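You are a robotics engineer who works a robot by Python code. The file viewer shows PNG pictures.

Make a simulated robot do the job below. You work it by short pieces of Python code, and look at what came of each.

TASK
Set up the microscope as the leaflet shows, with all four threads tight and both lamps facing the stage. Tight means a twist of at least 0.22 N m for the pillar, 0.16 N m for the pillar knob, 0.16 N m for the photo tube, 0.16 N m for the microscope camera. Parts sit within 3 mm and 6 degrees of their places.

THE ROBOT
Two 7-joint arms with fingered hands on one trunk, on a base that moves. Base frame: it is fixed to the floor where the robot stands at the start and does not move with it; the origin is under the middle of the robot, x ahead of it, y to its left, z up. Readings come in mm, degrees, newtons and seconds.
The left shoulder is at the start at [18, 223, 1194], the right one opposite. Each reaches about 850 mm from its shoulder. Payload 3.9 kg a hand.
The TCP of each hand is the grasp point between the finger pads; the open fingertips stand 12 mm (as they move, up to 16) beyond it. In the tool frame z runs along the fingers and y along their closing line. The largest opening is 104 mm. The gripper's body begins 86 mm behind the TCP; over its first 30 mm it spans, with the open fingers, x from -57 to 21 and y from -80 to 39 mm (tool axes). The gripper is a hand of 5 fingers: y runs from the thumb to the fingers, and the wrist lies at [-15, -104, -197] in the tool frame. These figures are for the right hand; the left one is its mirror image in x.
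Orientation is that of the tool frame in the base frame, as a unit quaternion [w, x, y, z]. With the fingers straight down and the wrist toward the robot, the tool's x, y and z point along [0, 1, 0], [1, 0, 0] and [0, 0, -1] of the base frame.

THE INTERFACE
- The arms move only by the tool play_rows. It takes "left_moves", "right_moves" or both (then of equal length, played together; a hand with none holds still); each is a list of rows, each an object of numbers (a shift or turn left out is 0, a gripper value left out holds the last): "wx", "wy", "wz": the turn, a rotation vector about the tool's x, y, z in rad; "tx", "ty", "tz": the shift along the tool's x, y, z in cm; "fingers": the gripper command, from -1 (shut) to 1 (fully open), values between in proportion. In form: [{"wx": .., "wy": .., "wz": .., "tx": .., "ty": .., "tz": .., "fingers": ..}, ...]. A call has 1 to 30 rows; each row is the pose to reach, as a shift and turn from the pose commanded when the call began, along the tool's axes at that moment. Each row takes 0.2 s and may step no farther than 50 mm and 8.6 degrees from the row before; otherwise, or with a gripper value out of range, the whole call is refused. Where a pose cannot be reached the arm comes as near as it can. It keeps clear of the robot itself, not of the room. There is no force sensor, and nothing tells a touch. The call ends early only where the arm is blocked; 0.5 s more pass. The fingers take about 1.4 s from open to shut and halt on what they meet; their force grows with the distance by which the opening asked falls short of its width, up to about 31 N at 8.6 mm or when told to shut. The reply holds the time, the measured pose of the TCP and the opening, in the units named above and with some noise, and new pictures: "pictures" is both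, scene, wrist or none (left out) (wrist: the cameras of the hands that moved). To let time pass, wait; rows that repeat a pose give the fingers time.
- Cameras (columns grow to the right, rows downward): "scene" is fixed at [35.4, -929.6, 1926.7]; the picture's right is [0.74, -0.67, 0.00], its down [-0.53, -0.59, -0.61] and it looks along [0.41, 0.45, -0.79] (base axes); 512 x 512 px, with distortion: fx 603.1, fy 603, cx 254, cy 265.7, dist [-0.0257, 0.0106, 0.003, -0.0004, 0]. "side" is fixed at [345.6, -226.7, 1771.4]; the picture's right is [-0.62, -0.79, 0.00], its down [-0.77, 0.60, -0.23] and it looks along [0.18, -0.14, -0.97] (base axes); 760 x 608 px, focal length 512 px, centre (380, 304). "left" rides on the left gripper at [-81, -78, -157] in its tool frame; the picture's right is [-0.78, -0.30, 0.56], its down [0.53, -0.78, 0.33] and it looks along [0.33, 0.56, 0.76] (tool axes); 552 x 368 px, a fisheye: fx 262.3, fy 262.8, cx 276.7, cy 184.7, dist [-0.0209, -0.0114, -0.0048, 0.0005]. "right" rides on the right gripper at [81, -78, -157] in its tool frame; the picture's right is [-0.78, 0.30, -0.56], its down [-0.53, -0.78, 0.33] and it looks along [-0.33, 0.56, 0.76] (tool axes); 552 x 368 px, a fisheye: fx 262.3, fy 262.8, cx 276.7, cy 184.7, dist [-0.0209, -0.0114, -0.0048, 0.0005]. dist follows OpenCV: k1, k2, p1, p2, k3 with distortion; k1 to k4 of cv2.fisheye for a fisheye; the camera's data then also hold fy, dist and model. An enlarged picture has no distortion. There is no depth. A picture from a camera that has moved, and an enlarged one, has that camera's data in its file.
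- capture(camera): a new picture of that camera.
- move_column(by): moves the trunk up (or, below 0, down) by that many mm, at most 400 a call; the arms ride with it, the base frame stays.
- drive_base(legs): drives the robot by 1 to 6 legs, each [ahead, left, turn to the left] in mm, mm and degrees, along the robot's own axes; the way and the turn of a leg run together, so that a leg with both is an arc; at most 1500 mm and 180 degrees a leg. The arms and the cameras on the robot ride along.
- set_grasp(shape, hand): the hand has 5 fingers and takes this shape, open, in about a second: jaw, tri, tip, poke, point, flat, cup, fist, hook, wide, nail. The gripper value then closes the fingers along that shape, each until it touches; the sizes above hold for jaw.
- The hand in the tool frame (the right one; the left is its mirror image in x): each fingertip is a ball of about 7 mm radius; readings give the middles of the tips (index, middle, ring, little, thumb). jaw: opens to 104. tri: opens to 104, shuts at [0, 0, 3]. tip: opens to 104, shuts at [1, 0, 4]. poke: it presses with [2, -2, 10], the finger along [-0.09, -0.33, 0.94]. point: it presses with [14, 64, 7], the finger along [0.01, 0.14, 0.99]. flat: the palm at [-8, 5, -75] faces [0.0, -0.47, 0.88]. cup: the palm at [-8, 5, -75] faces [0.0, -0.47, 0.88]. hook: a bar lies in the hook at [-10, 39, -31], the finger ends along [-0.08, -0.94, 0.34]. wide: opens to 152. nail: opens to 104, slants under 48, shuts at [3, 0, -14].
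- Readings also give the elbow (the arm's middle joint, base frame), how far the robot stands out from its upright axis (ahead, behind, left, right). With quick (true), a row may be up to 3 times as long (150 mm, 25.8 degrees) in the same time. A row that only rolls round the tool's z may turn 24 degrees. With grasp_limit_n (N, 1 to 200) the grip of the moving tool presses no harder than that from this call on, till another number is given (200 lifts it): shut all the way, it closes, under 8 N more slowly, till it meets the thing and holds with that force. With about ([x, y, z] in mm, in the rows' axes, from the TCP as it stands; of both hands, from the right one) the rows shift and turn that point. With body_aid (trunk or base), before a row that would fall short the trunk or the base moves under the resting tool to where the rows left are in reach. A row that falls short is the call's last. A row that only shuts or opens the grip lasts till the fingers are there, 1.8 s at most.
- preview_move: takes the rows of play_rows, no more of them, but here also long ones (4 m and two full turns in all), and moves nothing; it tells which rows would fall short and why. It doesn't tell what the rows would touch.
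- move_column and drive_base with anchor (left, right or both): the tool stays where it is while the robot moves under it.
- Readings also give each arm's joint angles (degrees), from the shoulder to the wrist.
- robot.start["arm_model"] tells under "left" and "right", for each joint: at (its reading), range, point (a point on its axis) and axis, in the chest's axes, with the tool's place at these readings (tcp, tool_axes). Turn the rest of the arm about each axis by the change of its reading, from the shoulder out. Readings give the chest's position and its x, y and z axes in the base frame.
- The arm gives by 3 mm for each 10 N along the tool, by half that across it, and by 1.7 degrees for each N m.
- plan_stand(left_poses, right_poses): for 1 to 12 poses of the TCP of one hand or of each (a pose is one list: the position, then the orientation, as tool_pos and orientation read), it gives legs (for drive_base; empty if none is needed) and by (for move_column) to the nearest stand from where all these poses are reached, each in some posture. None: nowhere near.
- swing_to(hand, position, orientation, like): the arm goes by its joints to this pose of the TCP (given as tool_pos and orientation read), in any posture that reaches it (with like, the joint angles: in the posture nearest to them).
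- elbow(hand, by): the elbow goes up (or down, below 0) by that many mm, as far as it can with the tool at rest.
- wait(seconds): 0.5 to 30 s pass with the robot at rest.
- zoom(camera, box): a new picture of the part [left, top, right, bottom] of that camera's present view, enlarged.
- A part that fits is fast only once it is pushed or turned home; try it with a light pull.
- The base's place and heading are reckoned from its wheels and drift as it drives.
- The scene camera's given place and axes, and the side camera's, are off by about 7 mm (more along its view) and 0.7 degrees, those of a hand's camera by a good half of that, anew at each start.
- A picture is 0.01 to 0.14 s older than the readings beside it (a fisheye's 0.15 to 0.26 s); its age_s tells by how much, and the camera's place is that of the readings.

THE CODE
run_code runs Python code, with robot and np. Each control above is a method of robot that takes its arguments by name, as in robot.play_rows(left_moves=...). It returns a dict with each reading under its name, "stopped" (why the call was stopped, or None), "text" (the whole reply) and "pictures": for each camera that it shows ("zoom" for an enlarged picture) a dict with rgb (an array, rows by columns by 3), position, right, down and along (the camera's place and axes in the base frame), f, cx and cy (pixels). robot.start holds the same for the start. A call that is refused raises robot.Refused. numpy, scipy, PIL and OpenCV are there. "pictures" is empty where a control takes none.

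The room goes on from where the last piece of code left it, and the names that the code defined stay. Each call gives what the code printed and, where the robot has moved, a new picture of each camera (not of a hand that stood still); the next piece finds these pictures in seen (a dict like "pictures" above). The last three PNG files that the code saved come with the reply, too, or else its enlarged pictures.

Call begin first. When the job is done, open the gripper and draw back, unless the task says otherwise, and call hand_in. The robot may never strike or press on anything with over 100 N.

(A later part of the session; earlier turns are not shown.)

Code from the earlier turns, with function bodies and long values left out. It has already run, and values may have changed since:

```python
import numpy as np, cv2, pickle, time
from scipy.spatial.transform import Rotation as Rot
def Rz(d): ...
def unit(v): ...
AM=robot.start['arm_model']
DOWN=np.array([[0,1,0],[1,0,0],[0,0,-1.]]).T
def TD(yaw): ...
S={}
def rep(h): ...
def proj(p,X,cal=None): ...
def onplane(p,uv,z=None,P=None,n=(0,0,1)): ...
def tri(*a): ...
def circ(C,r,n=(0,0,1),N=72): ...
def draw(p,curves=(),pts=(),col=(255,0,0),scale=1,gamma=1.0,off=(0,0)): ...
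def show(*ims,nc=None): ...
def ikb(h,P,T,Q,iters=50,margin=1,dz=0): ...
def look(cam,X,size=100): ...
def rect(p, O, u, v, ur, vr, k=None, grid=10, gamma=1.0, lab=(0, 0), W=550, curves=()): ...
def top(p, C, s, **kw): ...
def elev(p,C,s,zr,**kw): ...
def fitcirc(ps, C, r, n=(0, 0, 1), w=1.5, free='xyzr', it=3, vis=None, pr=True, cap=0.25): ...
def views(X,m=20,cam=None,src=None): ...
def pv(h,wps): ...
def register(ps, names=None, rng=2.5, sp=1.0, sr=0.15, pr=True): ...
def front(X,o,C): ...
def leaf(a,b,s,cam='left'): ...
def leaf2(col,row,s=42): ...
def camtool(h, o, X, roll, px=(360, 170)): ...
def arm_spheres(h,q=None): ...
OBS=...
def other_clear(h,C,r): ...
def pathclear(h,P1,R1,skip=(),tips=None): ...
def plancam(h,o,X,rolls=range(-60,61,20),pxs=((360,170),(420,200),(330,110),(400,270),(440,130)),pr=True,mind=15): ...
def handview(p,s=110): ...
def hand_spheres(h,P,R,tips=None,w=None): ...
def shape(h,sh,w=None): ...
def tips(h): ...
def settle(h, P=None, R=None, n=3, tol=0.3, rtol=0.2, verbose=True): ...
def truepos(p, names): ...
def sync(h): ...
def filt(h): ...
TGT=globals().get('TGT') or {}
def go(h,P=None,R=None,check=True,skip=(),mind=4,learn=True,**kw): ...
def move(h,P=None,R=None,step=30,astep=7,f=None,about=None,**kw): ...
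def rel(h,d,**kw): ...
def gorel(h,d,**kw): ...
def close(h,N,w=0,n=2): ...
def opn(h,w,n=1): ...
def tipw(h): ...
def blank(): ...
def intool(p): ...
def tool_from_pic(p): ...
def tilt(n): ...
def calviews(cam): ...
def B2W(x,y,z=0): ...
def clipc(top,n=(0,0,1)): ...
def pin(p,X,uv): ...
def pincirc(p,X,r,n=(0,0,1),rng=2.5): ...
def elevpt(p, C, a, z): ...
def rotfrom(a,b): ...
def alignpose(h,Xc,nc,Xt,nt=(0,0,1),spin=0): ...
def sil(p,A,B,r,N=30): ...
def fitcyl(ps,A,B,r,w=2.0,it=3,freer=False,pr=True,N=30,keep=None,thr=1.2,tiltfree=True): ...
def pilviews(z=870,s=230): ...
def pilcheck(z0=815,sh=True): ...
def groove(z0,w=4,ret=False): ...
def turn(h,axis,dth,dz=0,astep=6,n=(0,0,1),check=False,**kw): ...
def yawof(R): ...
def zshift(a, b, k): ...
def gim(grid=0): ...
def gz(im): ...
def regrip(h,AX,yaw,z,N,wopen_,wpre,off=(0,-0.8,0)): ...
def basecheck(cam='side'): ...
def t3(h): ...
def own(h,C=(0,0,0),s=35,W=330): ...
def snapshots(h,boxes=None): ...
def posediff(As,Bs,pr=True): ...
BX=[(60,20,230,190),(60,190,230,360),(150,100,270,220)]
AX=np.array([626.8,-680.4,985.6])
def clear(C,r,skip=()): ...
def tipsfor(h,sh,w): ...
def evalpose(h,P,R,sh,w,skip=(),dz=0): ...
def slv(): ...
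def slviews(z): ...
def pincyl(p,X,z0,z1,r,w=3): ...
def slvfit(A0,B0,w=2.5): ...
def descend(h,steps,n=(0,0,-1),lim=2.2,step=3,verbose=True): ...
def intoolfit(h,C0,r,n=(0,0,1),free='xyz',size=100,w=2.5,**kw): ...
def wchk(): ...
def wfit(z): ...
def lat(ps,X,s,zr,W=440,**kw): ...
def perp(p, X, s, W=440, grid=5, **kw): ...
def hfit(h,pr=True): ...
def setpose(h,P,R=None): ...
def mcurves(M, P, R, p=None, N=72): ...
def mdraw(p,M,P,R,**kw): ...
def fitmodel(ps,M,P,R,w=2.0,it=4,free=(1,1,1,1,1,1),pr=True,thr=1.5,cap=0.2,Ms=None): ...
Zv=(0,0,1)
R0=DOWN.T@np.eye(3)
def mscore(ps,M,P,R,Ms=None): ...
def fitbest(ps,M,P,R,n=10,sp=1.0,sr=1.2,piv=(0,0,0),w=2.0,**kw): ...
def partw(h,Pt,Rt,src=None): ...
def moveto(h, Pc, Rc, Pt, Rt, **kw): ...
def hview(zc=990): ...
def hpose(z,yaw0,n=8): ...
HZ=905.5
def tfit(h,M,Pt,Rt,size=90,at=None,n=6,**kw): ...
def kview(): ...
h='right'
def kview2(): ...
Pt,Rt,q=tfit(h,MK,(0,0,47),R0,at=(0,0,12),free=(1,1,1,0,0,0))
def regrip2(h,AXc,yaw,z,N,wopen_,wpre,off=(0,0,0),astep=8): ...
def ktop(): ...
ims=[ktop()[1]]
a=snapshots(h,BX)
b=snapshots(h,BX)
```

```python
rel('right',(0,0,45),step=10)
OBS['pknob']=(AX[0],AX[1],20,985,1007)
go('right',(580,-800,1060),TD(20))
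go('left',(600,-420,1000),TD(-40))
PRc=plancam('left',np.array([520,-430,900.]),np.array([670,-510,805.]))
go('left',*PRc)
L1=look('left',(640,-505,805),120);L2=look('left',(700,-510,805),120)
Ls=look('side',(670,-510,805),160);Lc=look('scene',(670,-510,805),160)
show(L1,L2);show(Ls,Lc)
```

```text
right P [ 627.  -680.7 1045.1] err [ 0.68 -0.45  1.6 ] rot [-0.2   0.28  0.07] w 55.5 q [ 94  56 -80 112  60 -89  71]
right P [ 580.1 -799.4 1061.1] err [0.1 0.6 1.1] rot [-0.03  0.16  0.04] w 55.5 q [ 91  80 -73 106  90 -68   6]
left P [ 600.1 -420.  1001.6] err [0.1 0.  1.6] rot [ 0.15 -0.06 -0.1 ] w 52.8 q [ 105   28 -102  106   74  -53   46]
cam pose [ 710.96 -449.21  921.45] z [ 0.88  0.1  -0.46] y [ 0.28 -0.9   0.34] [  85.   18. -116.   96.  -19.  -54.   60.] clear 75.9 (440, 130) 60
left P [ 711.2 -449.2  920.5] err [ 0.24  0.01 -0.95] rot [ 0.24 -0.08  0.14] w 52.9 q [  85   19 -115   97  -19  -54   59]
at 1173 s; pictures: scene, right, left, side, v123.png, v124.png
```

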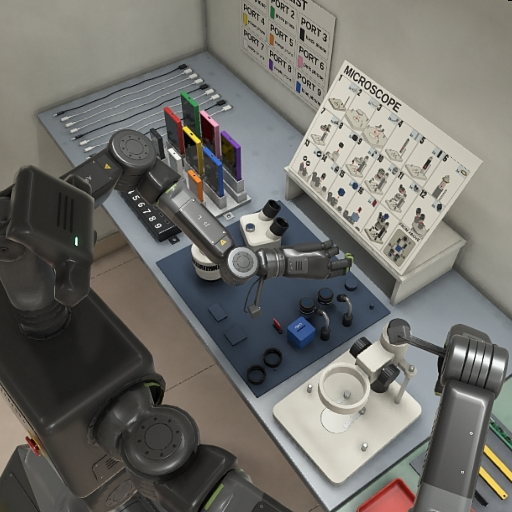

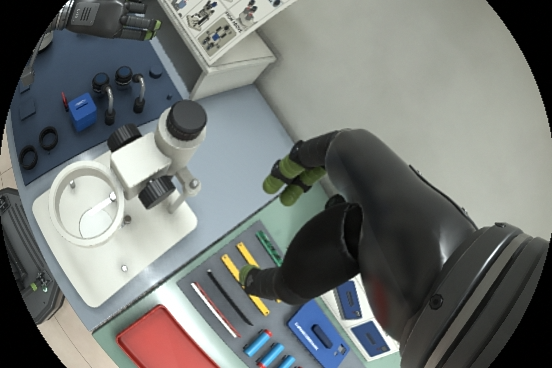

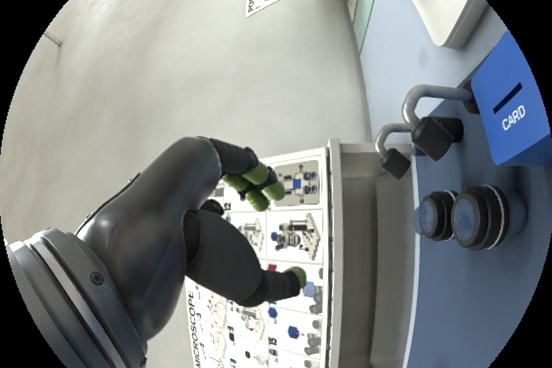

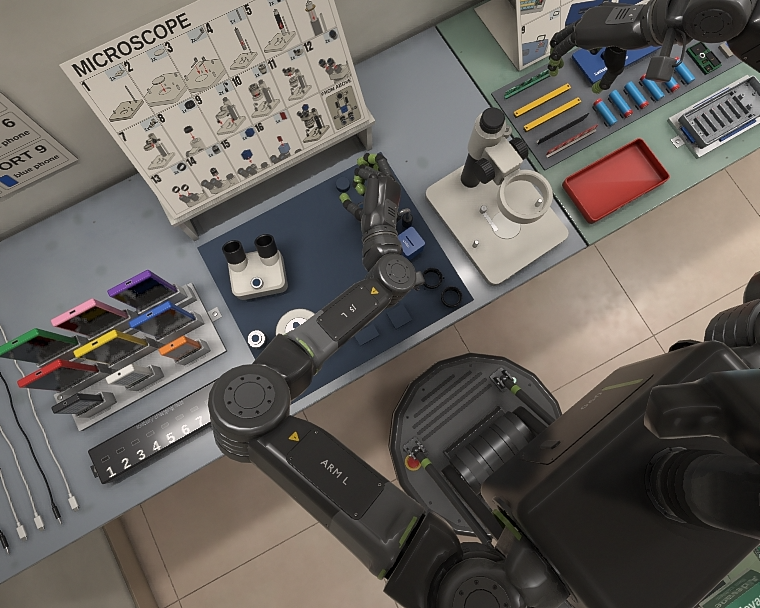

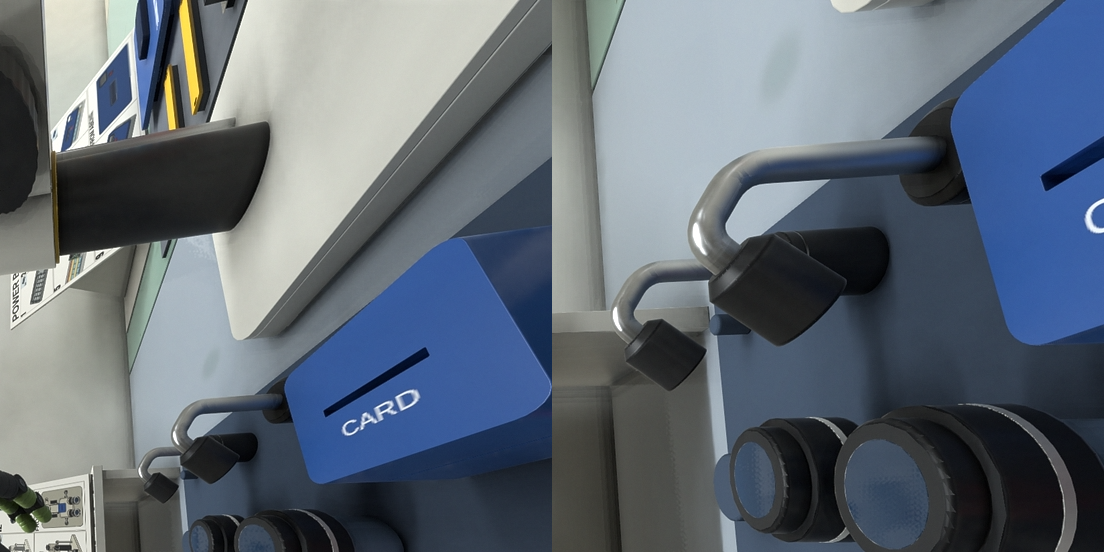

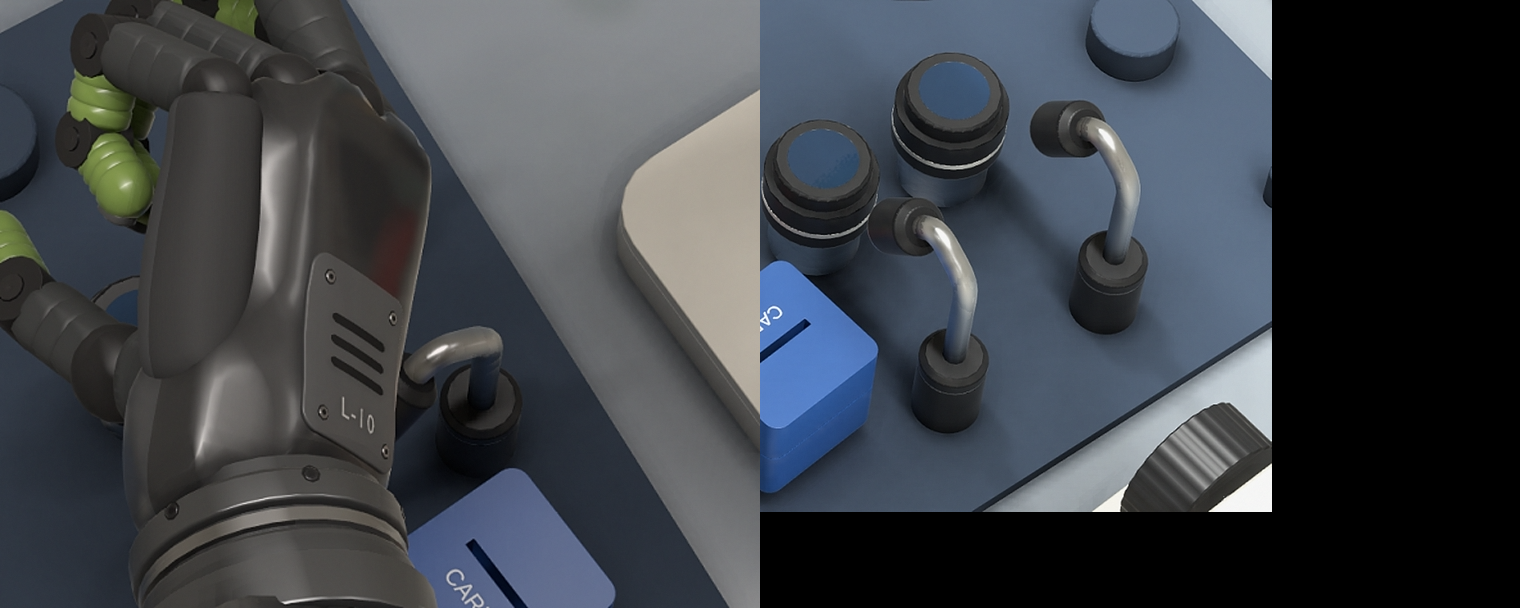

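```python
go('left',(600,-300,1000),TD(-30))
Ls=look('side',(665,-510,805),150);Lr=look('right',(665,-520,805),150);Ll=look('left',(665,-520,805),150)
X1,e=tri((Lc,(953-760,360)),(Ls,proj(Ls,(632,-525,792))));print(X1,e)
S1=onplane(Lc,(953-760,357),793);S2=onplane(Lc,(1112-760,258),793);print(S1,S2)
show(draw(Ls,[circ(S1,9),circ(S2,9)]),draw(Lc,[circ(S1,9),circ(S2,9)]));show(draw(Lr,[circ(S1,9),circ(S2,9)],gamma=0.7),draw(Ll,[circ(S1,9),circ(S2,9)],gamma=0.7))
```

```text
left P [ 599.7 -301.   998.5] err [-0.3 -1.  -1.5] rot [ 0.31 -0.08 -0.16] w 52.9 q [ 108   46 -106  114   72  -53   46]
[ 629.08 -521.81  802.72] [0.14664099935115668, 0.14664099935100908]
[ 635.15 -517.56  793.  ] [ 699.31 -526.33  793.  ]
at 1176 s; pictures: scene, left, side, v125.png, v126.png
```

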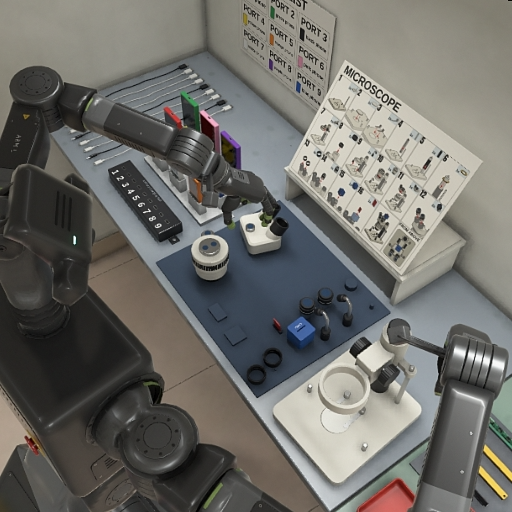

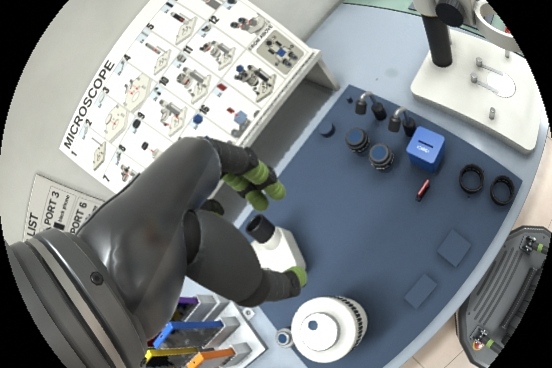

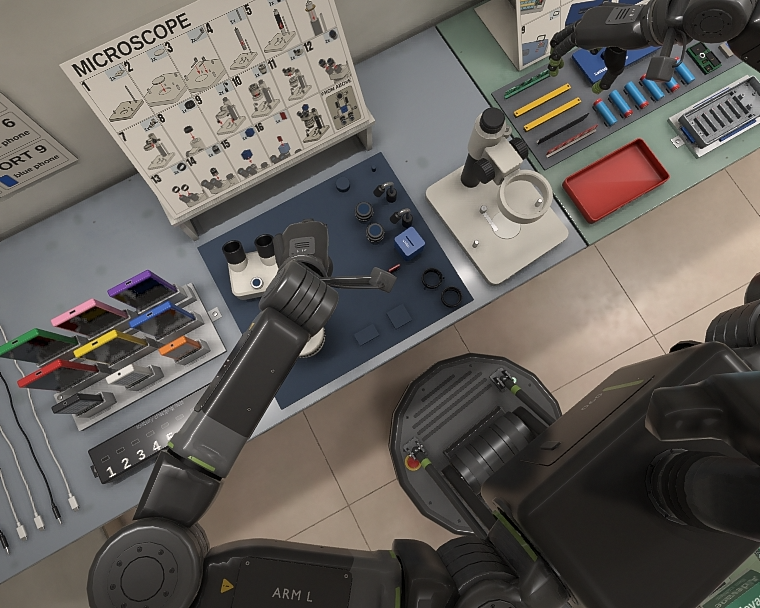

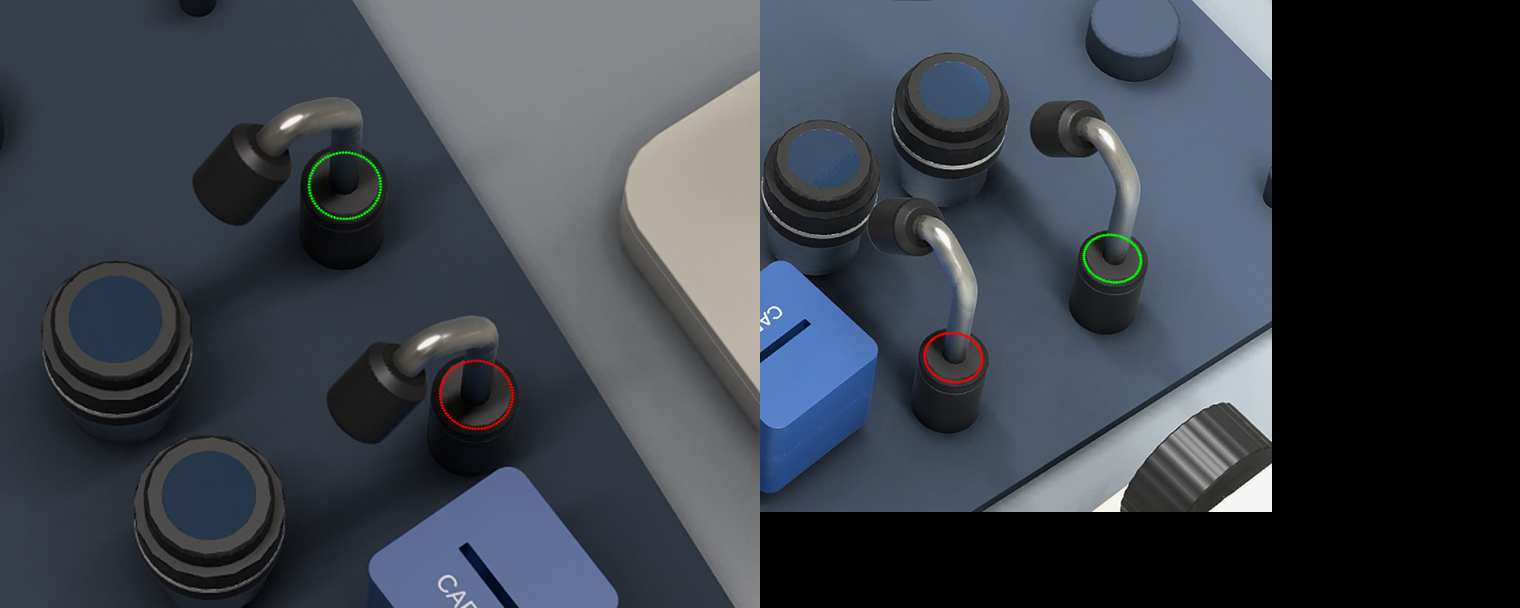

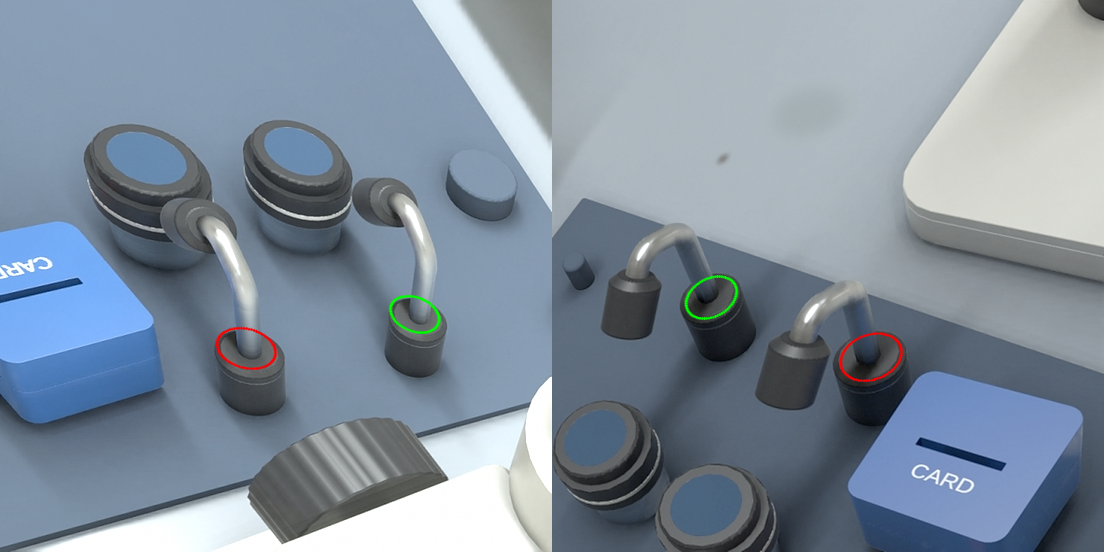

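```python
register([Lr],['eye1','eye2']);register([Ll],['eye1','eye2'])
LS=[]
for Sx in (S1,S2):
    C,r,_=fitcirc([Ls,Lc,Lr,Ll],Sx,9.2,free='xyzr',w=1.2);A_,B_,r_=fitcyl([Ls,Lc,Lr,Ll],C+[0,0,-25],C+[0,0,-6],10.5,freer=True,tiltfree=False);LS.append(np.r_[A_[:2],C[2]])
J1,e1=tri((Ls,(407,362)),(Lc,(925-760,226)),(Lr,(208,226)),(Ll,(803-552,338)));J2,e2=tri((Ls,(267,141)),(Lc,(1088-760,126)),(Lr,(396,202)),(Ll,(636-552,275)))
print(J1,e1,J2,e2)
for s_,J in zip(LS,(J1,J2)):print('yaw',np.degrees(np.arctan2(*(J-s_)[1::-1])),np.linalg.norm((J-s_)[:2]))
u=unit(np.r_[(J1-LS[0])[:2],0])
show(rect(L2,(LS[0][0],LS[0][1],0),u,(0,0,1),(-25,65),(760,850),grid=5,gamma=0.7),rect(L2,(LS[1][0],LS[1][1],0),u,(0,0,1),(-25,65),(760,850),grid=5,gamma=0.7),rect(Lc,(LS[0][0],LS[0][1],0),u,(0,0,1),(-25,65),(760,850),grid=5,gamma=0.7),nc=3)
```

```text
reg [0.08 0.76 0.58] [ 0.15 -0.03  0.02] [('eye1', 0.01), ('eye2', 0.01)]
reg [-0.06 -0.11 -0.  ] [-0.01  0.01  0.01] [('eye1', 0.03), ('eye2', 0.02)]
circ [ 635.48 -517.36  794.28] r 8.88 n  med 0.07 N 333
cyl [ 635.73 -517.3   769.28] [ 635.73 -517.3   788.28] r 10.64 tilt [0. 0.] med 0.07 [60, 60, 60, 60]
circ [ 699.78 -526.41  794.52] r 8.89 n  med 0.11 N 329
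cyl [ 699.98 -526.39  769.52] [ 699.98 -526.39  788.52] r 10.72 tilt [0. 0.] med 0.07 [60, 60, 60, 60]
[ 638.49 -495.91  838.61] [0.33268134977967656, 0.6159191658719972, 0.2583095932259809, 0.4869219746790363] [ 703.3  -504.57  838.45] [0.3603760641683387, 0.5582154900460764, 0.4977735493580181, 0.39820441268132195]
yaw 82.63260547566496 21.559564576865572
yaw 81.33910014471931 22.06232173996306
at 1176 s; pictures: v127.png
```

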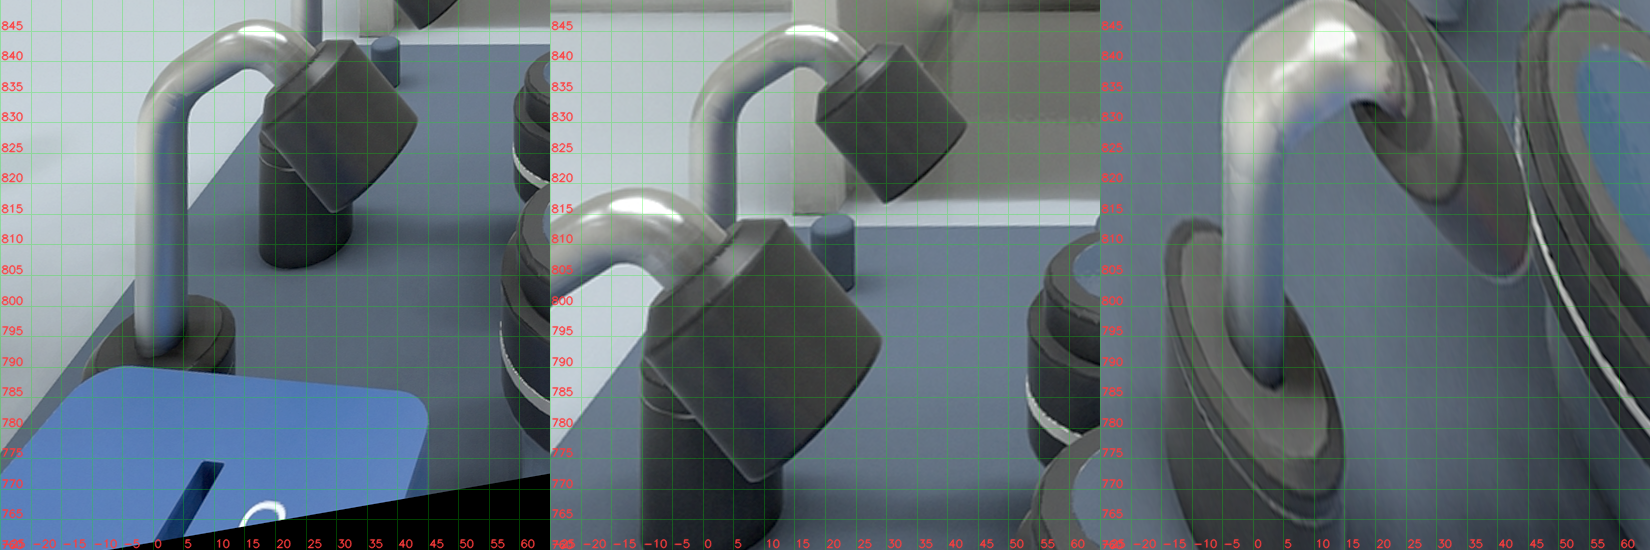

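```python
src='''
def evalfull(h,P,R,sh,w,skip=(),q0=None):
    C,r=hand_spheres(h,np.array(P,float),R,tipsfor(h,sh,w));c=clear(C,r,skip)[:2]
    rg=np.array(AM[h]['range']);Q0=np.array([[90,50,-80,105,60,-80,50],[85,10,-90,80,60,-60,50],[90,30,-80,80,110,-80,-60],[90,30,-100,80,30,-80,120]]+([q0] if q0 is not None else []),float)
    Q,ok,E=ikb(h,P,R,Q0,40)
    if not ok.any():return c,None
    mg=np.minimum(Q-rg[:,0],rg[:,1]-Q).min(1);mg[~ok]=-1;i=mg.argmax();Ca,ra=arm_spheres(h,Q[i])
    return c,round(float(mg[i])),np.round(Q[i]).astype(int).tolist(),clear(Ca,ra,skip)[0]
'''
open('lib24.py','w').write(src);exec(src)
OBS['lamp1']=(637,-505,24,764,847);OBS['lamp2']=(701.5,-514,24,764,847)
c=B2W(77,36,0);OBS['fknobL']=(c[0],c[1],22,909,950);c=B2W(77,-36,0);OBS['fknobR']=(c[0],c[1],22,909,950);c=B2W(75,0,0);OBS['hbody']=(c[0],c[1],36,HZ,954)
print(AM['left']['range'])
for nm,hh,P,ys,sk in (('peg2','left',(700,-526.4,786),range(45,-181,-20),['lamp1','lamp2','table']),('peg1','left',(635.7,-517.3,786),range(45,-181,-20),['lamp1','lamp2','table']),
   ('peg1','right',(635.7,-517.3,786),(-40,-25,-8,10),['lamp1','table']),('peg2','right',(700,-526.4,786),(-60,-40,-25,-8,10),['lamp1','lamp2','table']),
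   ('pinL','left',(507.9,-591.6,803),(5,-5,-15,-25,-40,-60,-90),['lampL','base']),('pinR','right',(496.6,-751.4,803),(-20,-4,10,25),['lampR','base'])):
    for y in ys:print(nm,hh,y,evalfull(hh,P,TD(y),'tri',34,sk))
```

```text
[[-66.0, 170.0], [-23.0, 147.0], [-147.0, 147.0], [2.0, 144.0], [-164.0, 164.0], [-115.0, 115.0], [-172.0, 172.0]]
peg2 left 45 ([(-6.2, 'fknobL'), (6.7, 'bore')], None)
peg2 left 25 ([(1.2, 'bore'), (7.1, 'eye2')], 3, [69, -20, -90, 33, 32, -74, 91], (24.0, 'fknobL'))
peg2 left 5 ([(0.9, 'fknobL'), (9.2, 'bore')], 13, [70, -10, -92, 48, 34, -66, 79], (56.6, 'fknobL'))
peg2 left -15 ([(8.4, 'fknobL'), (11.8, 'eye2')], 19, [70, -4, -92, 54, 40, -54, 60], (91.6, 'fknobL'))
peg2 left -35 ([(18.8, 'eye2'), (34.8, 'eye1')], 22, [71, -1, -92, 54, 54, -43, 32], (124.0, 'cam'))
peg2 left -55 ([(17.7, 'eye2'), (30.2, 'eye1')], 21, [71, -2, -91, 46, 80, -39, -8], (124.3, 'eye1'))
peg2 left -75 ([(8.7, 'eye2'), (32.6, 'eye1')], 14, [71, -9, -84, 27, 101, -49, -52], (97.2, 'shelf'))
peg2 left -95 ([(6.7, 'eye2'), (38.2, 'leaflet')], None)
peg2 left -115 ([(12.9, 'eye2'), (38.5, 'shelf')], None)
peg2 left -135 ([(24.1, 'eye2'), (32.3, 'shelf')], None)
peg2 left -155 ([(21.2, 'leaflet'), (21.9, 'shelf')], None)
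peg2 left -175 ([(13.4, 'leaflet'), (18.6, 'shelf')], None)
peg1 left 45 ([(-7.1, 'bore'), (-1.5, 'fknobL')], 4, [67, -19, -91, 46, 33, -94, 114], (8.6, 'fknobL'))
peg1 left 25 ([(-26.0, 'fknobL'), (-10.5, 'hbody')], 13, [65, -10, -89, 61, 27, -88, 101], (40.9, 'fknobL'))
peg1 left 5 ([(-10.2, 'fknobL'), (-2.6, 'cam')], 20, [66, -3, -92, 70, 28, -77, 87], (74.0, 'fknobL'))
peg1 left -15 ([(-12.2, 'cam'), (12.6, 'eye1')], 26, [68, 3, -93, 75, 33, -64, 71], (104.4, 'fknobL'))
peg1 left -35 ([(-16.4, 'cam'), (16.0, 'eye1')], 30, [70, 7, -95, 75, 43, -50, 49], (120.7, 'zoom'))
peg1 left -55 ([(-11.8, 'cam'), (25.1, 'eye1')], 31, [71, 8, -95, 71, 63, -40, 16], (115.8, 'zoom'))
peg1 left -75 ([(-2.1, 'cam'), (15.0, 'eye1')], 29, [71, 6, -92, 61, 89, -42, -26], (113.2, 'zoom'))
peg1 left -95 ([(8.8, 'eye1'), (9.8, 'cam')], 23, [70, 0, -87, 46, 104, -55, -61], (116.4, 'zoom'))
peg1 left -115 ([(10.5, 'eye1'), (19.6, 'cam')], 8, [72, -15, -83, 15, 111, -74, -95], (90.3, 'shelf'))
peg1 left -135 ([(10.7, 'cam'), (19.3, 'eye1')], None)
peg1 left -155 ([(1.1, 'cam'), (27.1, 'eye2')], None)
peg1 left -175 ([(-12.7, 'cam'), (36.4, 'eye2')], None)
peg1 right -40 ([(-16.1, 'cam'), (0.6, 'lamp2')], 27, [76, 19, -103, 88, 41, -88, 119], (59.5, 'hring'))
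peg1 right -25 ([(-15.3, 'cam'), (-11.1, 'lamp2')], 36, [78, 23, -107, 93, 38, -79, 110], (55.2, 'hring'))
peg1 right -8 ([(-18.9, 'lamp2'), (-9.1, 'cam')], 45, [72, 30, -100, 96, 31, -70, 92], (37.5, 'hring'))
peg1 right 10 ([(-18.5, 'lamp2'), (0.2, 'cam')], 47, [73, 34, -100, 97, 33, -56, 74], (28.0, 'hring'))
peg2 right -60 ([(15.0, 'eye2'), (30.1, 'eye1')], 25, [75, 8, -98, 61, 47, -90, 120], (59.8, 'fknobL'))
peg2 right -40 ([(26.7, 'eye2'), (33.1, 'eye1')], 35, [77, 15, -103, 72, 44, -80, 110], (52.4, 'fknobL'))
peg2 right -25 ([(36.3, 'eye2'), (39.2, 'eye1')], 41, [79, 20, -106, 78, 42, -70, 101], (41.2, 'fknobL'))
peg2 right -8 ([(40.7, 'fknobL'), (41.0, 'cam')], 49, [69, 26, -90, 81, 33, -65, 78], (20.0, 'fknobL'))
peg2 right 10 ([(12.1, 'fknobL'), (30.7, 'hbody')], 53, [69, 30, -90, 82, 39, -52, 59], (4.4, 'fknobL'))
pinL left 5 ([(10.1, 'hring'), (27.2, 'table')], 10, [62, -13, -94, 82, 24, -95, 99], (61.4, 'hring'))
pinL left -5 ([(15.1, 'hring'), (27.2, 'table')], 14, [63, -9, -95, 85, 24, -89, 92], (69.8, 'hring'))
pinL left -15 ([(15.4, 'hring'), (27.2, 'table')], 17, [64, -6, -96, 88, 25, -83, 85], (77.8, 'hring'))
pinL left -25 ([(14.6, 'hring'), (27.2, 'table')], 20, [65, -3, -96, 90, 27, -76, 77], (85.1, 'hring'))
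pinL left -40 ([(13.2, 'hring'), (27.2, 'table')], 23, [68, 0, -97, 91, 33, -64, 63], (94.3, 'hring'))
pinL left -60 ([(11.6, 'hring'), (27.2, 'table')], 26, [70, 3, -97, 89, 45, -51, 39], (102.8, 'hring'))
pinL left -90 ([(11.6, 'hring'), (21.2, 'fknobL')], 25, [73, 2, -98, 79, 82, -42, -15], (103.3, 'fknobL'))
pinR right -20 ([(6.5, 'hring'), (27.2, 'table')], 18, [81, 74, -118, 126, 21, -62, 100], (55.3, 'hring'))
pinR right -4 ([(14.6, 'hring'), (27.2, 'table')], 19, [84, 78, -121, 125, 21, -48, 84], (69.1, 'hring'))
pinR right 10 ([(15.2, 'hring'), (27.2, 'table')], 22, [88, 81, -124, 122, 27, -35, 66], (80.1, 'hring'))
pinR right 25 ([(14.0, 'hring'), (27.2, 'table')], 27, [72, 83, -105, 117, 50, -26, 30], (90.3, 'hring'))
at 1176 s; pictures: none, as the robot has not moved
```

```python
h='right'
go('left',(560,-150,1030),TD(-20))
opn(h,34)
go(h,(640,-600,1075),TD(0))
go(h,(700,-526.4,950),TD(-7.7))
go(h,(700,-526.4,870),TD(-7.7),skip=['lamp2'])
go(h,(700,-526.4,815),TD(-7.7),skip=['lamp2'],step=10)
ML=[('c',(0,0,30),8.9,Zv,'face'),('c',(0,0,0),10.7,Zv,'front'),('s',(0,0,2),(0,0,26),10.7),('s',(0,0,33),(0,0,62),3.6)]
Pt,Rt,q=tfit(h,ML,(0,0,815-764.3),R0,at=(0,0,35),size=110,free=(1,1,1,0,0,0))
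show(mdraw(q,ML,Pt,Rt,gamma=0.7),look('scene',(700,-520,820),140))
```

```text
left P [ 558.5 -148.  1030. ] err [-1.5  2.   0. ] rot [-0.09 -0.07 -0.11] w 52.9 q [ 114   73 -105  122   79  -60   33]
right width 32.9 tips [[7.9, 24.1, 4.3], [-9.3, 23.8, 4.4], [-25.0, -7.0, -55.3], [-36.2, -7.9, -61.5], [0.1, -24.8, 2.7]]
right P [ 639.6 -598.1 1074.2] err [-0.4  1.9 -0.8] rot [-0.16  0.    0.08] w 32.9 q [ 95  47 -78 108  64 -85  60]
right P [ 700.4 -528.   948.9] err [ 0.4 -1.6 -1.1] rot [-0.24  0.1  -0.  ] w 32.9 q [ 84  30 -86  92  48 -79  73]
right P [ 700.7 -527.   868.8] err [ 0.7 -0.6 -1.2] rot [-0.24  0.1  -0.  ] w 32.9 q [ 77  28 -89  88  41 -72  76]
CLEARANCE [ 700.  -526.4  815. ] [(-3.2, 'lamp1'), (38.2, 'leaflet'), (38.8, 'table')]
Traceback (most recent call last):
  File "code152", line 8, in <module>
    go(h,(700,-526.4,815),TD(-7.7),skip=['lamp2'],step=10)
    ~~^^^^^^^^^^^^^^^^^^^^^^^^^^^^^^^^^^^^^^^^^^^^^^^^^^^^
Short: clearance
at 1186 s; pictures: scene, right, left, side
```

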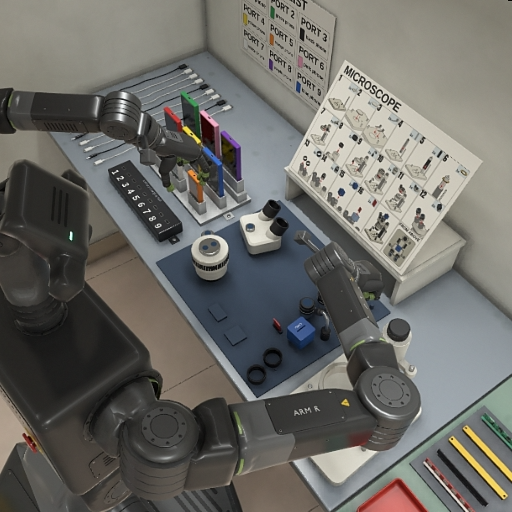

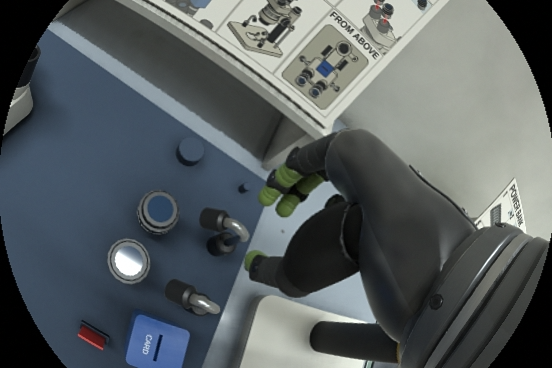

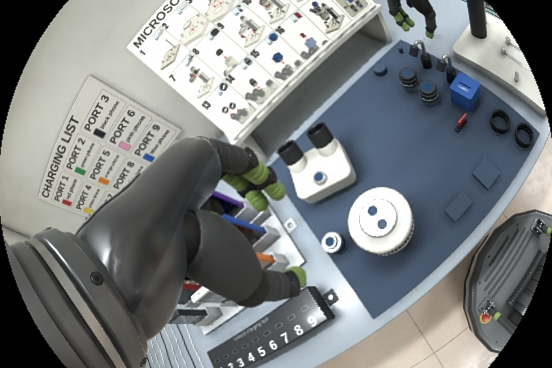

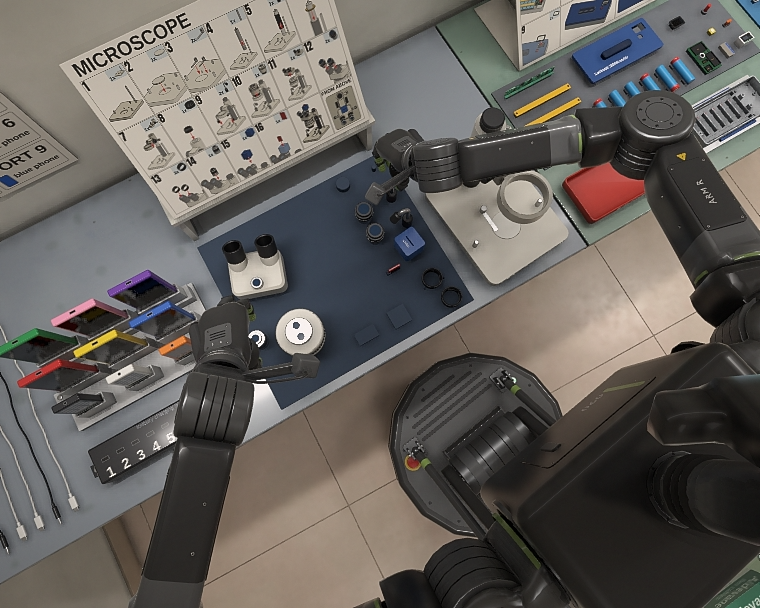

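```python
def setlamp(n,S_,yaw,z0):
    u=np.array([np.cos(np.radians(yaw)),np.sin(np.radians(yaw))]);S_=np.array(S_[:2])
    OBS[n]=(*S_,11,z0,z0+30);OBS[n+'n']=(*S_,4,z0,z0+72);OBS[n+'a']=(*(S_+u*13),8,z0+64,z0+83);OBS[n+'h']=(*(S_+u*31),12,z0+51,z0+79)
def L4(n):return [n,n+'n',n+'a',n+'h']
setlamp('lamp1',LS[0],82.3,764.3);setlamp('lamp2',LS[1],82.3,764.3)
def armc(h,skip=()):
    Ca,ra=arm_spheres(h);print('arm clear',clear(Ca,ra,skip)[:2]);
print(pathclear(h,(700,-526.4,786),TD(-7.7),skip=['lamp2','table']))
armc(h)
go(h,(700,-526.4,815),TD(-7.7),skip=L4('lamp2'),step=10);armc(h)
ML=[('c',(0,0,30),8.9,Zv,'face'),('c',(0,0,0),10.7,Zv,'front'),('s',(0,0,2),(0,0,26),10.7),('s',(0,0,33),(0,0,62),3.6)]
Pt,Rt,q=tfit(h,ML,(0,0,815-764.3),R0,at=(0,0,35),size=110,free=(1,1,1,0,0,0))
show(mdraw(q,ML,Pt,Rt,gamma=0.7),look('scene',(700,-520,820),140))
```

```text
[(7.4, 'lamp1a'), (7.4, 'lamp2a'), (8.0, 'lamp1n')]
arm clear [(71.9, 'pknob'), (83.4, 'bore')]
right P [ 700.3 -525.   813.9] err [ 0.3  1.4 -1.1] rot [-0.24  0.1  -0.  ] w 32.9 q [ 72  27 -92  84  36 -67  78]
arm clear [(45.2, 'fknobL'), (46.3, 'hbody')]
scores [541, 541, 541, 541, 541, 359]
model [ 0.54 -1.6  46.85] tilt [-0. -0.] yaw 90.00 med 0.10 N 192 in 174
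at 1188 s; pictures: scene, right, side, v128.png
```

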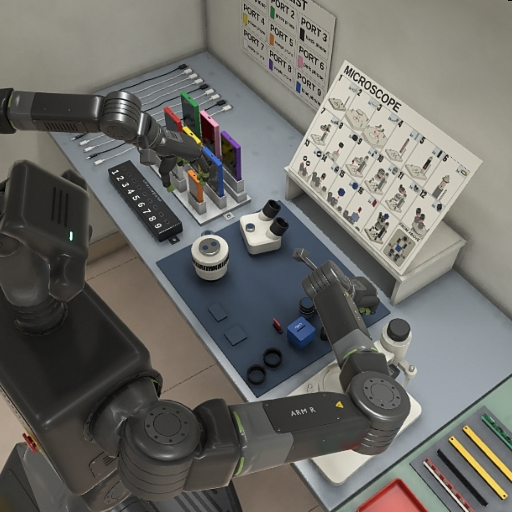

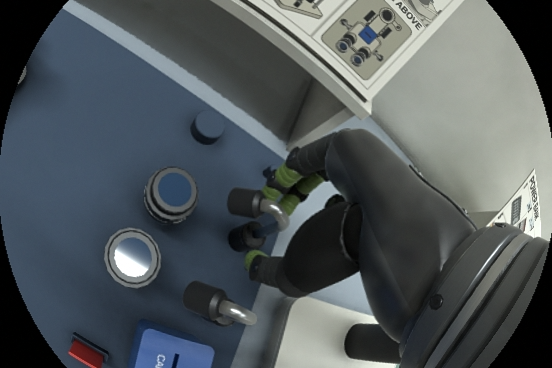

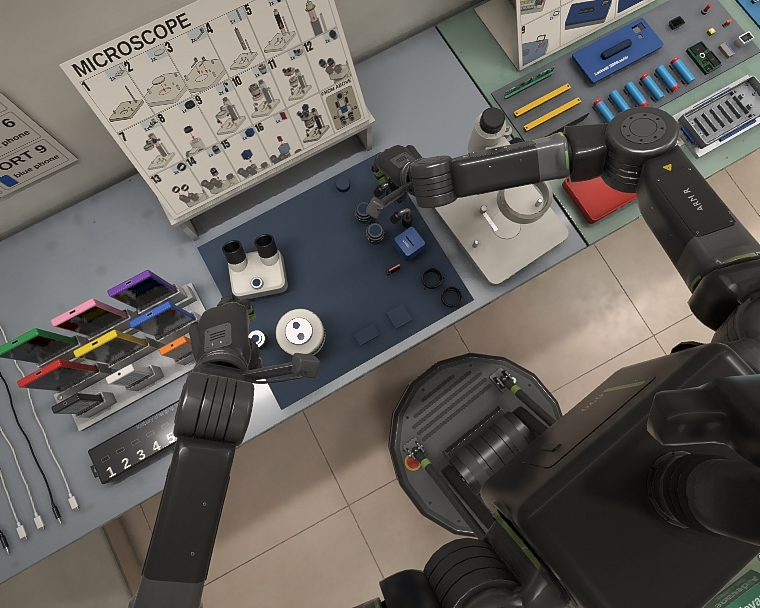

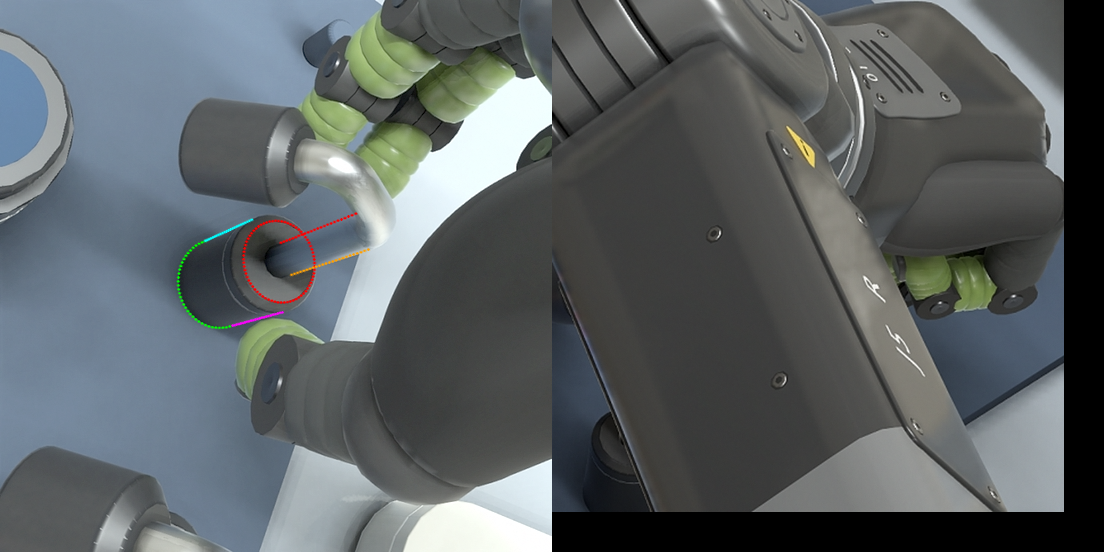

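```python
descend(h,[12,9,7],step=4,lim=2.8)
armc(h)
Pt,Rt,q=tfit(h,ML,(0,0,787-764.3),R0,at=(0,0,35),size=100,free=(1,1,0,0,0,0))
im0=mdraw(q,ML,Pt,Rt,gamma=0.7)
if np.hypot(Pt[0],Pt[1])<2.5:
    rel(h,TGT[h][1]@np.array([Pt[0],Pt[1]+0.8,0]),verbose=False)
    opn(h,27);close(h,12)
    descend(h,[4,6,8,12],n=(0,0,1),step=4,lim=3)
    Pt,Rt,q=tfit(h,ML,(0,-1,787-764.3),R0,at=(0,0,35),size=100,free=(1,1,0,1,1,0))
    show(im0,mdraw(q,ML,Pt,Rt,gamma=0.7))
else:show(im0)
```

```text
z 802.9 lag -0.1 side [0.4 1.1 0. ] rot [ 0.2 -0.  -0. ] w 32.9
z 793.2 lag -0.8 side [ 0.3 -0.9  0. ] rot [ 0.2 -0.  -0. ] w 32.9
z 786.4 lag -0.6 side [0.8 0.6 0. ] rot [ 0.2 -0.  -0. ] w 32.9
arm clear [(24.3, 'fknobL'), (26.9, 'hbody')]
scores [548, 546, 546, 545, 545, 544]
model [ 0.33 -0.7  22.7 ] tilt [-0. -0.] yaw 90.00 med 0.09 N 196 in 170
right width 28.5 tips [[8.4, 19.8, 3.6], [-9.4, 21.4, 3.8], [-23.1, -7.5, -55.3], [-36.3, -9.4, -61.8], [0.2, -21.1, 2.7]]
right width 14.6 tips [[9.0, 13.0, 3.8], [-8.2, 12.5, 4.8], [-23.9, -7.2, -63.4], [-35.6, -7.4, -67.9], [-0.1, -16.3, 3.2]]
z 791.8 lag -0.8 side [0.5 0.3 0. ] rot [ 0.2 -0.2 -0. ] w 14.6
z 797.7 lag -0.7 side [-0.2  0.2  0. ] rot [-0.  -0.2 -0. ] w 14.6
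z 805.0 lag 0.0 side [-0.9  0.6  0. ] rot [ 0.2 -0.2 -0.2] w 14.6
z 818.0 lag -1.0 side [-0.4 -0.4  0. ] rot [-0.  -0.2 -0. ] w 15.0
scores [553, 553, 553, 553, 505, 401]
model [-0.61 -0.94 22.7 ] tilt [-1.12 -1.01] yaw 89.99 med 0.08 N 182 in 162
at 1198 s; pictures: scene, right, side, v129.png
```

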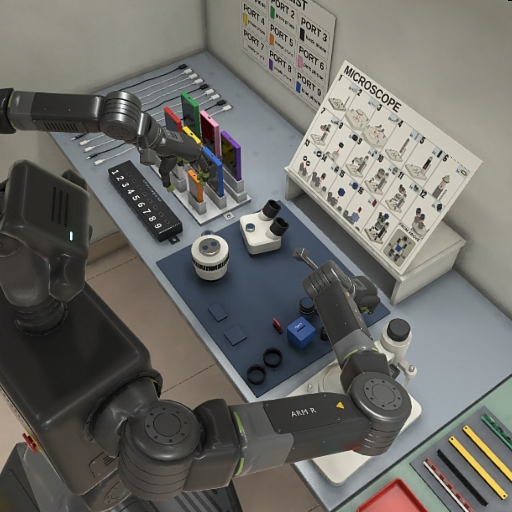

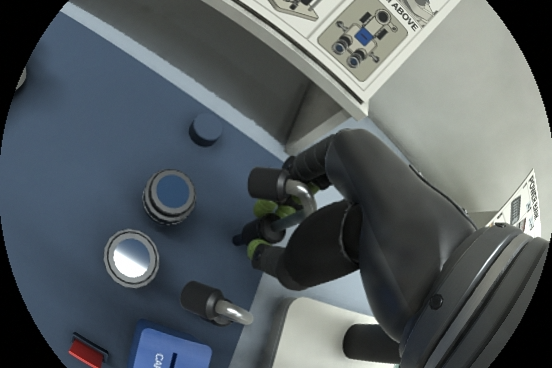

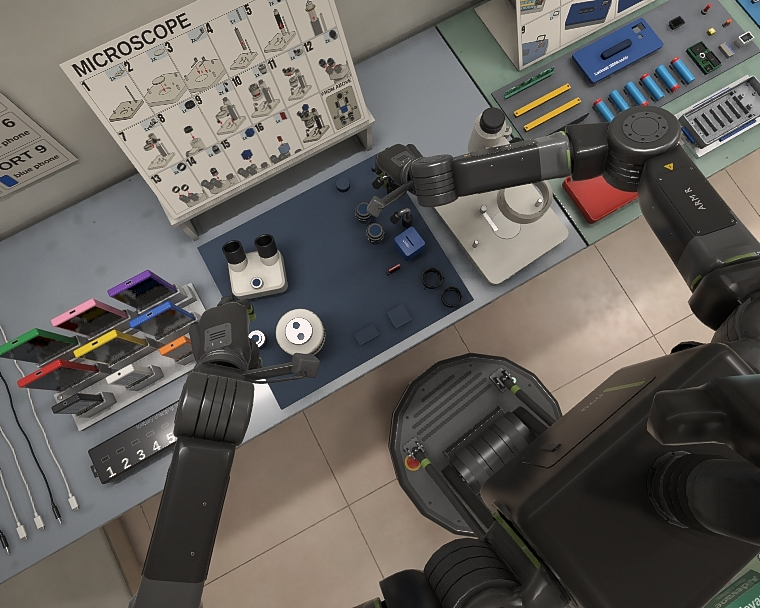

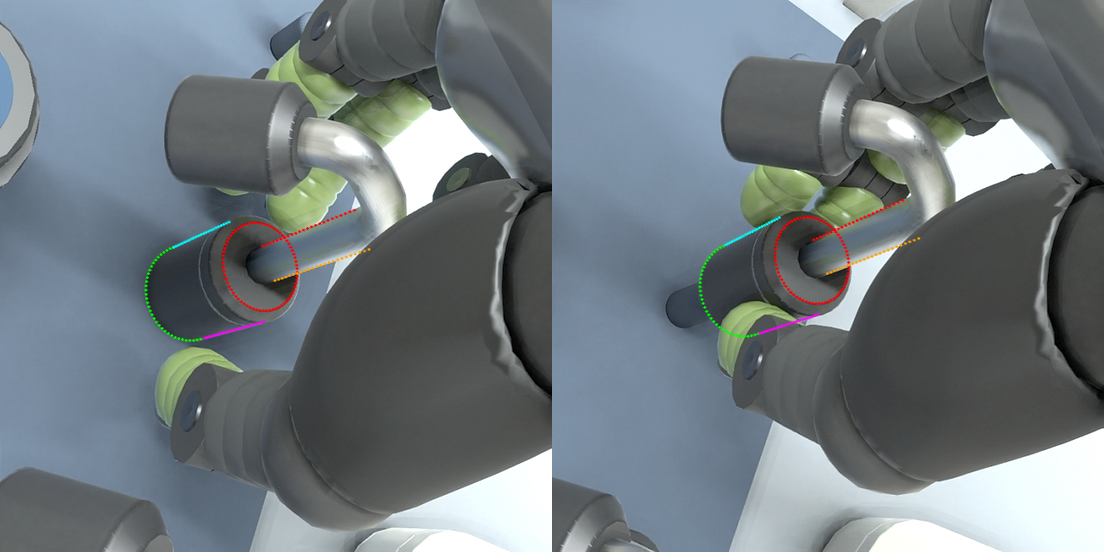

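```python
for k in L4('lamp2'):OBS.pop(k)
Ah,Bh,rh=fitcyl([Ls,Lc,Lr,Ll],np.r_[LS[0][:2],0]+Rz(82.3)@[27,0,835],np.r_[LS[0][:2],0]+Rz(82.3)@[35.5,0,824.5],9.3,freer=True)
for X in (Ah,Bh):print(Rz(-82.3)@(X-np.r_[LS[0][:2],764.3]))
a_,b_=[(Rz(-82.3)@(X-np.r_[LS[0][:2],764.3]))*[1,0,1] for X in (Ah,Bh)]
ML2=ML+[('s',a_,b_,rh)]
RL0=DOWN.T@Rz(90)
Pt,Rt=fitbest([q],ML2,Pt,DOWN.T@Rz(88),free=(1,1,0,1,1,1),sr=2,sp=0.3,n=10)
print('head rel yaw',np.degrees(Rot.from_matrix(DOWN@Rt).as_rotvec()))
im0=mdraw(q,ML2,Pt,Rt,gamma=0.7)
move(h,(700,-526.4,960),step=15)
go(h,(630,-580,1060),TD(-4),step=20)
go(h,(530,-790,1030),TD(0),step=20)
go(h,(497,-785,900),TD(-2),step=15)
go(h,(497,-780,836),TD(-2),step=12)
tips(h);show(im0)
```

```text
cyl [ 639.03 -491.85  833.92] [ 640.15 -482.93  823.81] r 8.85 tilt [ -6.3  -41.39] med 0.06 [60, 60, 60, 60]
[25.66  0.14 69.62]
[34.64  0.22 59.51]
scores [718, 718, 718, 717, 623, 605]
model [-0.6  -0.97 22.7 ] tilt [-1.07 -1.09] yaw 4.31 med 0.08 N 227 in 205
head rel yaw [-0.05  1.68 85.68]
right P [ 700.4 -526.3  959.2] err [ 0.4  0.1 -0.8] rot [ 0.16 -0.01 -0.17] w 15.0 q [ 85  30 -85  92  49 -79  73]
right P [ 629.9 -580.9 1059.3] err [-0.1 -0.9 -0.7] rot [ 0.4  -0.26 -0.13] w 15.8 q [ 93  44 -79 111  61 -88  69]
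right P [ 529.  -792.6 1030.1] err [-1.  -2.6  0.1] rot [-0.24  0.08 -0.16] w 14.1 q [ 84  88 -73 124  72 -68  40]
right P [ 495.8 -784.3  899.6] err [-1.2  0.7 -0.4] rot [ 0.24 -0.09 -0.11] w 14.1 q [ 68  91 -85 129  46 -50  57]
right P [ 498.  -778.9  835.7] err [ 1.   1.1 -0.3] rot [ 0.24 -0.09 -0.11] w 14.1 q [ 60  86 -90 124  32 -45  68]
right width 14.1 tips [[9.6, 13.8, 4.1], [-8.6, 13.0, 3.7], [-24.6, -3.7, -65.6], [-38.3, -6.0, -71.7], [1.4, -16.1, 3.1]]
at 1210 s; pictures: scene, right, side, v130.png
```

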